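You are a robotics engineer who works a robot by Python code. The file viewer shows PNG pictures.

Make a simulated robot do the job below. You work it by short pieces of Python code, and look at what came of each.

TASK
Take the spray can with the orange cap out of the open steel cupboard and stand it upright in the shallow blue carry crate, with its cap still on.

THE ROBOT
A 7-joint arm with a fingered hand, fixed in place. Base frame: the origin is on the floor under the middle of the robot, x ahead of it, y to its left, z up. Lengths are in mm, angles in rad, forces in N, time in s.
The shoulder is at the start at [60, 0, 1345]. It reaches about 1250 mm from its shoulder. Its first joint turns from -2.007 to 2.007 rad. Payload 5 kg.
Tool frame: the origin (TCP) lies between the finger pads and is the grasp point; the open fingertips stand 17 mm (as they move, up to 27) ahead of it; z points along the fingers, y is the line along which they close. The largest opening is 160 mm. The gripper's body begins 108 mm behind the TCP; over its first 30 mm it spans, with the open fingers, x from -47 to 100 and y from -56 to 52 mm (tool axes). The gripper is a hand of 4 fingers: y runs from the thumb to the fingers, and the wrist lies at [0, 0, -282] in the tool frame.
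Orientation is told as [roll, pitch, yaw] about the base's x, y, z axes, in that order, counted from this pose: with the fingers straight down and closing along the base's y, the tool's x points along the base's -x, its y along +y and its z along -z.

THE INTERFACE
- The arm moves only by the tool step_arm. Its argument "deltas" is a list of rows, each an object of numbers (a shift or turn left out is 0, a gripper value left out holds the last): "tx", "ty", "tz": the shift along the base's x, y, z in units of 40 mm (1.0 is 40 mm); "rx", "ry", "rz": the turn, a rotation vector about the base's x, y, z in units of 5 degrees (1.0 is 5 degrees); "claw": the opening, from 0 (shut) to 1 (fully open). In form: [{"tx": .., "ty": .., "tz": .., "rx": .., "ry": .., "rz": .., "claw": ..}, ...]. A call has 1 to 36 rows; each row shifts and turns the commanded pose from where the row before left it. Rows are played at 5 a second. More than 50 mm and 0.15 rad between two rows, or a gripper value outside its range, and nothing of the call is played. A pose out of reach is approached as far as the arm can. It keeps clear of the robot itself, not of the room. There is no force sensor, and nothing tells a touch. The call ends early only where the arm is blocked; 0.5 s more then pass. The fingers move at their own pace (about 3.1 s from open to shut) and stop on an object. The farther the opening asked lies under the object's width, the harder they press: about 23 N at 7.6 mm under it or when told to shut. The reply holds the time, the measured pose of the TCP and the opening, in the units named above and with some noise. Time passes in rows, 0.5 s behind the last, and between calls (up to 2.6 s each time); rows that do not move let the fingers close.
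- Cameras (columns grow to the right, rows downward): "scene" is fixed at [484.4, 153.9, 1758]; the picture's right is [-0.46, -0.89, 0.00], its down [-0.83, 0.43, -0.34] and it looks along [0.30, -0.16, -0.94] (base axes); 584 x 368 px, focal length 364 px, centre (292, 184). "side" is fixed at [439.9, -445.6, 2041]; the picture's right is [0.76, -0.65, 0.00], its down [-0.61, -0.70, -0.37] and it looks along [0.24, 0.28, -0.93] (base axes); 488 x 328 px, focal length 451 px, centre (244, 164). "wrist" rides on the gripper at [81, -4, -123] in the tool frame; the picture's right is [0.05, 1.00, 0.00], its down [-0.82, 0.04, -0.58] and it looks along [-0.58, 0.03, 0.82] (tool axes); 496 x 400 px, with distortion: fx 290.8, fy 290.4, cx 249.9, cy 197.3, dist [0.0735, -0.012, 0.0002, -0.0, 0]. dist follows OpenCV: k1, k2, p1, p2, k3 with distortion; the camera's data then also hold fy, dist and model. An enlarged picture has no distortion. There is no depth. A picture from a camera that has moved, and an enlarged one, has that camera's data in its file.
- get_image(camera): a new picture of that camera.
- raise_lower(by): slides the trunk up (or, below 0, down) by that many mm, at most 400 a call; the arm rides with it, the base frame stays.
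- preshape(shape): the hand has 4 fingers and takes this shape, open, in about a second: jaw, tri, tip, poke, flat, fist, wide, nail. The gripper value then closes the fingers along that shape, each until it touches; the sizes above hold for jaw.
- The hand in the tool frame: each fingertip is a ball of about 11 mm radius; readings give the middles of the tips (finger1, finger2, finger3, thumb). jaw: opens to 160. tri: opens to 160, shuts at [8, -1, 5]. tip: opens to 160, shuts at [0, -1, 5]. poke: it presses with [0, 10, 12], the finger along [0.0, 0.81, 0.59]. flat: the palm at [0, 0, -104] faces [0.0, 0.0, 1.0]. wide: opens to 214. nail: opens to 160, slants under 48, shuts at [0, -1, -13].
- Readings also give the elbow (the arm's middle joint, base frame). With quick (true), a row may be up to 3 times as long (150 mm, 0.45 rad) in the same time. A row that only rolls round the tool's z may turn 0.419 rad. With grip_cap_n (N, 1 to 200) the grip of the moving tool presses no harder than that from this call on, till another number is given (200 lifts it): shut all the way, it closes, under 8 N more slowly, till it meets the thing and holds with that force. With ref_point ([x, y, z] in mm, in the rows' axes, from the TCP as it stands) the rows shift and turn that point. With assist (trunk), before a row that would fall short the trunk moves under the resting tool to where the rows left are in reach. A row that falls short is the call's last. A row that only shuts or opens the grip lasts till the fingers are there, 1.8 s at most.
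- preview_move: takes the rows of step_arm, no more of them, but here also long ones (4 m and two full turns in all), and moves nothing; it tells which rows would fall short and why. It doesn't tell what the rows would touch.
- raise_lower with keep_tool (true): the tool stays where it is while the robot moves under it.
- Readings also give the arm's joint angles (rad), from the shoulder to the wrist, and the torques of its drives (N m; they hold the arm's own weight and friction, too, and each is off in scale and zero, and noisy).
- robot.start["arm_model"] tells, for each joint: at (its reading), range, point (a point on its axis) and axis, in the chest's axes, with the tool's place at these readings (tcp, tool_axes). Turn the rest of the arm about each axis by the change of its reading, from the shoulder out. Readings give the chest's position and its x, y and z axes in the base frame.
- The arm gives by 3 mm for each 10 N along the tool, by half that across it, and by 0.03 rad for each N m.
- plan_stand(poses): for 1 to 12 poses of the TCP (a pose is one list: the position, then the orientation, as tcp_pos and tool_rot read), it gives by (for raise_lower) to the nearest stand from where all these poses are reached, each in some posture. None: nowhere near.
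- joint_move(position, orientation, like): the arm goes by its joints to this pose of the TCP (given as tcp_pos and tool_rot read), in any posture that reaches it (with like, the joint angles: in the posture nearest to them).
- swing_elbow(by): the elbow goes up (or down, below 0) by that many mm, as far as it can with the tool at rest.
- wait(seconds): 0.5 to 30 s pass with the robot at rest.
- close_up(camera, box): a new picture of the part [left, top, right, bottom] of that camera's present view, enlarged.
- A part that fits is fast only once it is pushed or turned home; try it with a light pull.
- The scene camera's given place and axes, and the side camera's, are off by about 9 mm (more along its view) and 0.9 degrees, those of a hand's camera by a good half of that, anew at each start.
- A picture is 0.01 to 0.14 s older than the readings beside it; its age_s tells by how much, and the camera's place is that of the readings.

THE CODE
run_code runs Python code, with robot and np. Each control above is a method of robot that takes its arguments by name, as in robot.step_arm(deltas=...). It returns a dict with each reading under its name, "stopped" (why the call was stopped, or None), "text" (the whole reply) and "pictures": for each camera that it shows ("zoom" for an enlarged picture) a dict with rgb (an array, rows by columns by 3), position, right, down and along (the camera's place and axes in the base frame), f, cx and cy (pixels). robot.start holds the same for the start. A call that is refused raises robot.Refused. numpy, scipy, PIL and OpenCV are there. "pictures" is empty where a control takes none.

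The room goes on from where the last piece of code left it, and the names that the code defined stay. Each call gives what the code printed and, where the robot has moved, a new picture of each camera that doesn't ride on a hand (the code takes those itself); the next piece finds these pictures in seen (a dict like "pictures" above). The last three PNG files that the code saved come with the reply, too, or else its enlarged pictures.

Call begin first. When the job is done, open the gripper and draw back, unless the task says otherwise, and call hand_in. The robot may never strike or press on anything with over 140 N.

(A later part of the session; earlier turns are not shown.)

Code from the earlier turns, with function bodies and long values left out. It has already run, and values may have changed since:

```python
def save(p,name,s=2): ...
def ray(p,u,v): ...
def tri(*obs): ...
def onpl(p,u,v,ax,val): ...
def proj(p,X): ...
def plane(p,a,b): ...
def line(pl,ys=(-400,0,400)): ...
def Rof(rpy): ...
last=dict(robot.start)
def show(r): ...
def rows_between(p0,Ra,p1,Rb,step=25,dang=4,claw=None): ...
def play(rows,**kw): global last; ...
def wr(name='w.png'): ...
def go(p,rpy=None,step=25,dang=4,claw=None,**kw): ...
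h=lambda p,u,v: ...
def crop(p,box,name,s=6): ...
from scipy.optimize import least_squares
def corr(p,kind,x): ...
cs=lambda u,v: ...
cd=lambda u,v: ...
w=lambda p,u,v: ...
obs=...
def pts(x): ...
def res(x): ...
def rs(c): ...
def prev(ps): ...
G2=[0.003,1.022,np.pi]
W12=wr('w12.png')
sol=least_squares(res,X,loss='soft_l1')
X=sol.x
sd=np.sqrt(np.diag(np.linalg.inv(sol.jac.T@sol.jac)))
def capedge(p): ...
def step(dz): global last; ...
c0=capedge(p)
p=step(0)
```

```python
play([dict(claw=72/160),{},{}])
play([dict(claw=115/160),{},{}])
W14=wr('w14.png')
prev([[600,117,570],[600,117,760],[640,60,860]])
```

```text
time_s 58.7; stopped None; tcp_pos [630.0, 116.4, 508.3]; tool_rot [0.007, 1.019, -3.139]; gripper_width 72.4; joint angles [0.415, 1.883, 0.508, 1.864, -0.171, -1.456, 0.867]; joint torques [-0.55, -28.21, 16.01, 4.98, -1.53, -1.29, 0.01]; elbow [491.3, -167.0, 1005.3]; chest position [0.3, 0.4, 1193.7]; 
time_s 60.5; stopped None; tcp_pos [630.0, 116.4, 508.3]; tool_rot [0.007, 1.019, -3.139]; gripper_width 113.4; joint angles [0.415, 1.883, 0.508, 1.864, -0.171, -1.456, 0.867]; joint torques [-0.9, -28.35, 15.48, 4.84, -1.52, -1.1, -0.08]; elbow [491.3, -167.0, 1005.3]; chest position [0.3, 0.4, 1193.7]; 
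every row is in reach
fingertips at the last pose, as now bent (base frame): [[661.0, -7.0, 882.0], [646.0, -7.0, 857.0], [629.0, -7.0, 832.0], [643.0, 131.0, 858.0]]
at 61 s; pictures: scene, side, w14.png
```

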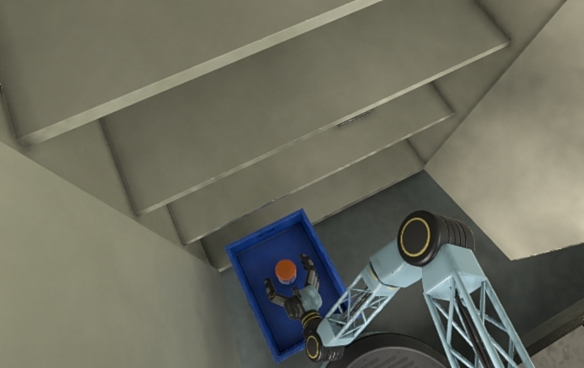

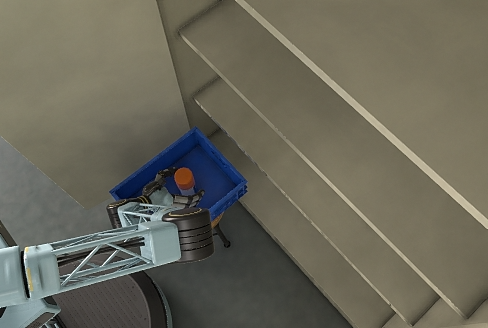

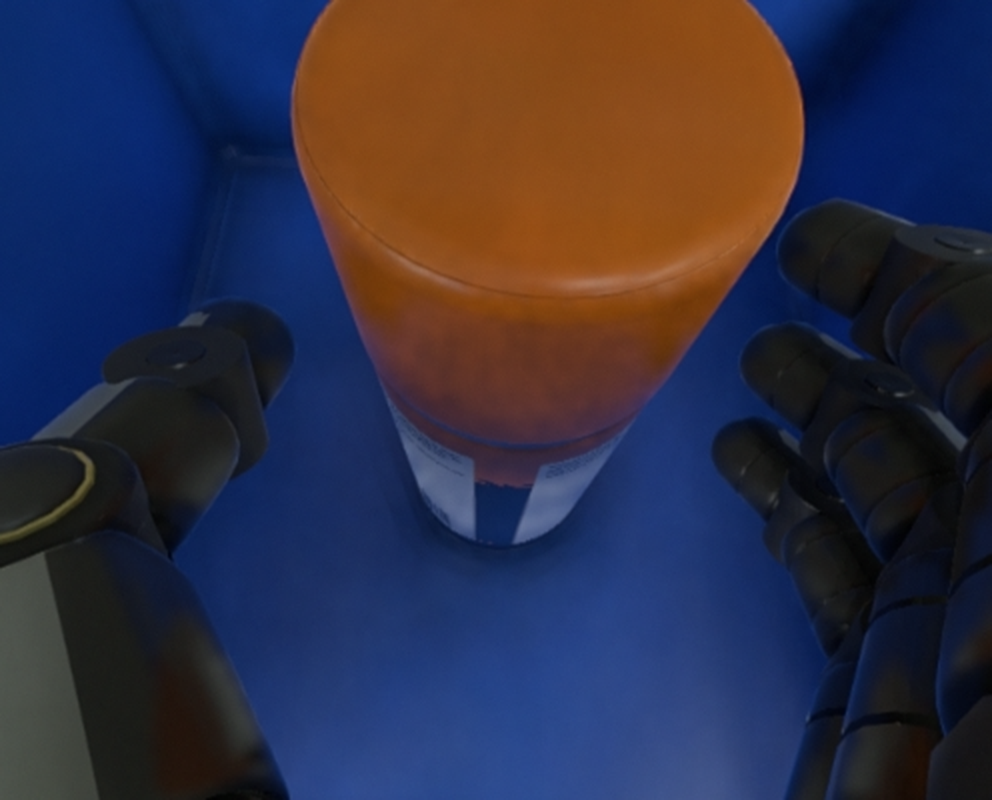

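```python
go([605,117,570],G2,step=10)
go([605,117,740],G2,step=18)
play([dict(claw=1.0),{}])
W15=wr('w15.png')
go([660,20,880],G2)
go([720,-200,1020],G2)
za=robot.close_up(camera='scene',box=[205,200,375,368])['pictures']['zoom'];save(za,'za.png',2)
zb=robot.close_up(camera='side',box=[90,115,260,270])['pictures']['zoom'];save(zb,'zb.png',2)
```

```text
time_s 62.4; stopped None; tcp_pos [604.9, 119.0, 571.4]; tool_rot [0.007, 1.019, -3.139]; gripper_width 113.4; joint angles [0.442, 1.808, 0.527, 2.039, -0.145, -1.548, 0.834]; joint torques [-0.7, -27.28, 16.24, 5.63, -1.43, -1.16, -0.05]; elbow [500.0, -184.2, 1040.5]; chest position [0.3, 0.3, 1193.6]; 
time_s 64.7; stopped None; tcp_pos [604.2, 114.4, 739.3]; tool_rot [-0.003, 1.024, 3.137]; gripper_width 113.4; joint angles [0.51, 1.555, 0.674, 2.358, 0.007, -1.616, 0.759]; joint torques [-1.23, -27.73, 18.11, 4.28, -1.68, -1.17, -0.04]; elbow [509.8, -220.3, 1168.5]; chest position [0.2, 0.3, 1193.6]; 
time_s 66.1; stopped None; tcp_pos [604.2, 114.7, 738.8]; tool_rot [-0.003, 1.026, 3.137]; gripper_width 159.8; joint angles [0.51, 1.557, 0.672, 2.356, 0.003, -1.618, 0.759]; joint torques [-1.18, -27.64, 18.43, 5.13, -1.7, -1.01, 0.04]; elbow [509.2, -219.9, 1167.2]; chest position [0.3, 0.4, 1193.7]; 
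time_s 68.2; stopped None; tcp_pos [661.3, 19.6, 881.3]; tool_rot [-0.003, 1.024, 3.137]; gripper_width 159.8; joint angles [0.752, 1.168, 0.806, 2.473, 0.122, -1.286, 0.747]; joint torques [-0.99, -27.61, 17.27, 1.1, -1.72, -0.92, -0.08]; elbow [424.8, -298.7, 1361.7]; chest position [0.5, 0.5, 1193.6]; 
time_s 70.9; stopped None; tcp_pos [716.8, -197.8, 1021.3]; tool_rot [0.012, 1.019, -3.134]; gripper_width 159.8; joint angles [1.241, 0.81, 0.942, 2.325, -0.019, -0.595, 0.813]; joint torques [-0.46, -25.42, 18.03, -3.13, -1.08, -1.07, -0.04]; elbow [216.3, -347.6, 1518.7]; chest position [-0.4, 1.0, 1192.8];
at 71 s; pictures: scene, side, w15.png, za.png, zb.png
```

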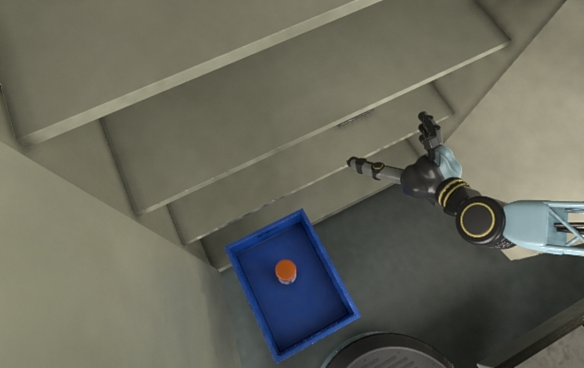

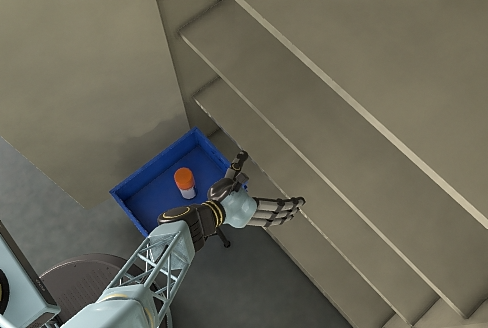

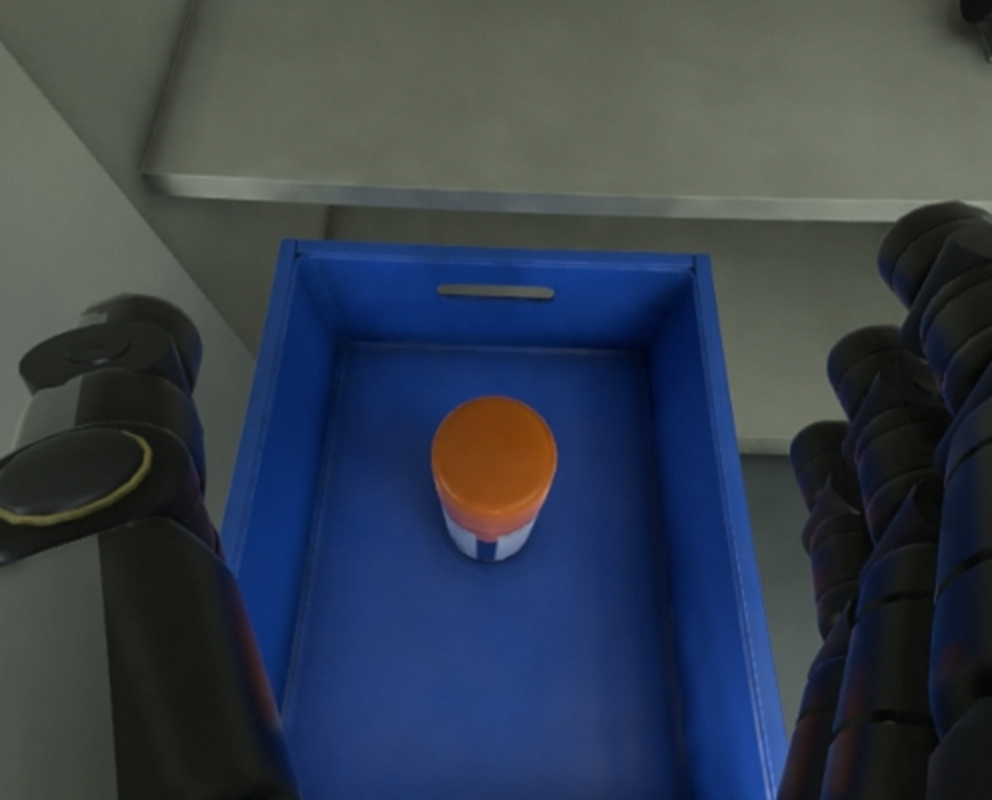

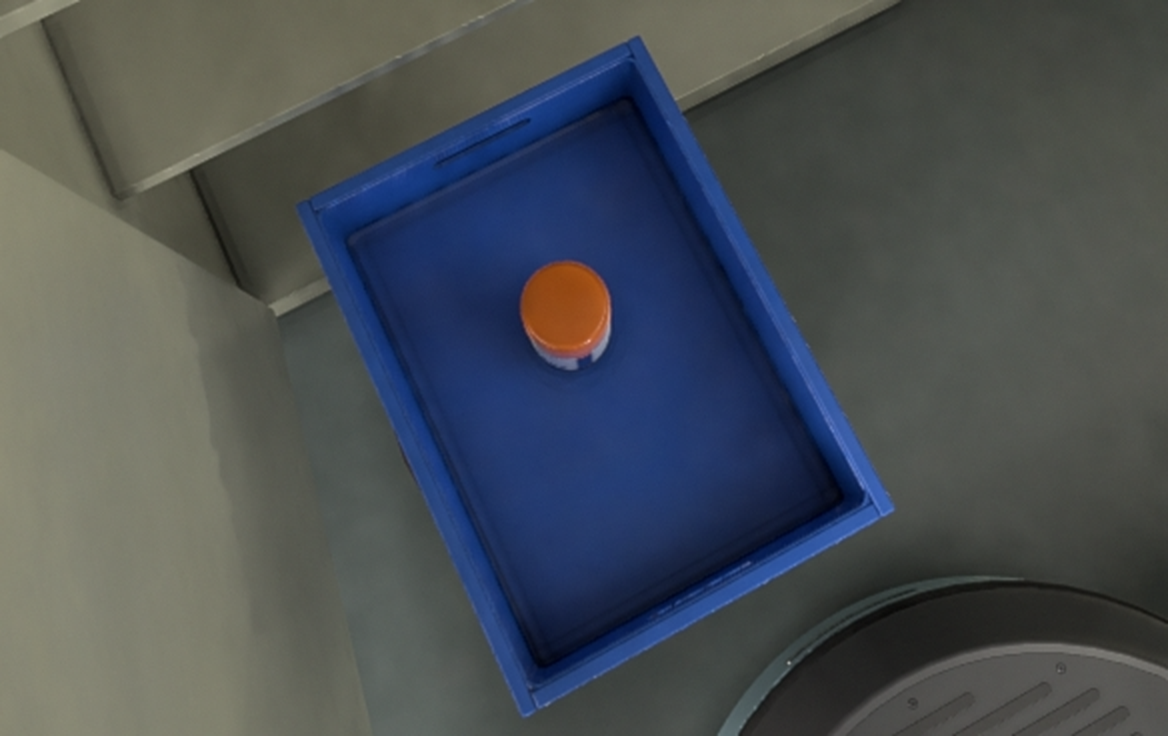

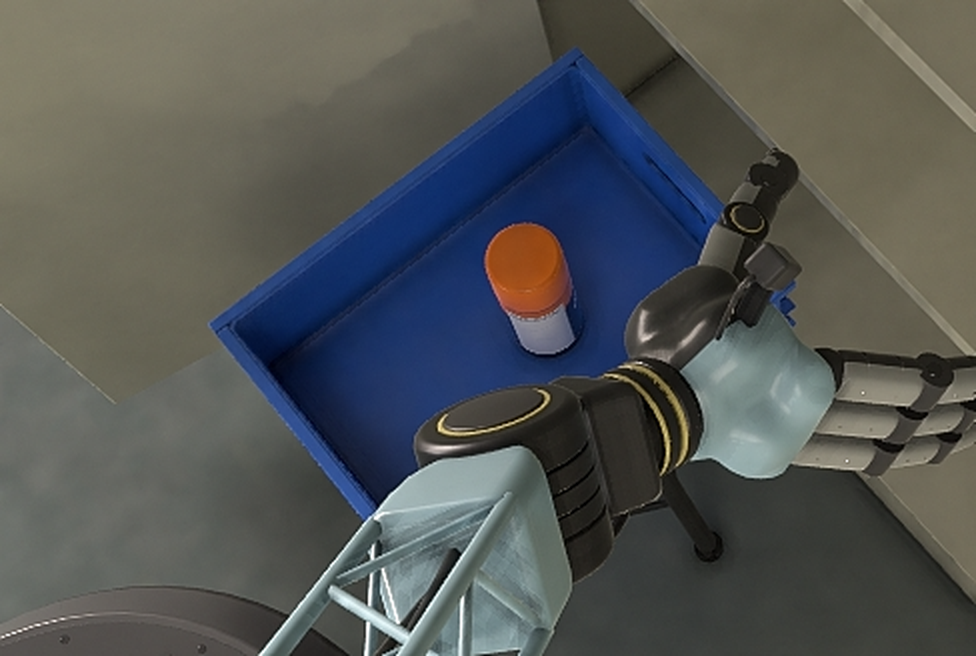

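Request:
hand_in()

```text
Handed in.
```

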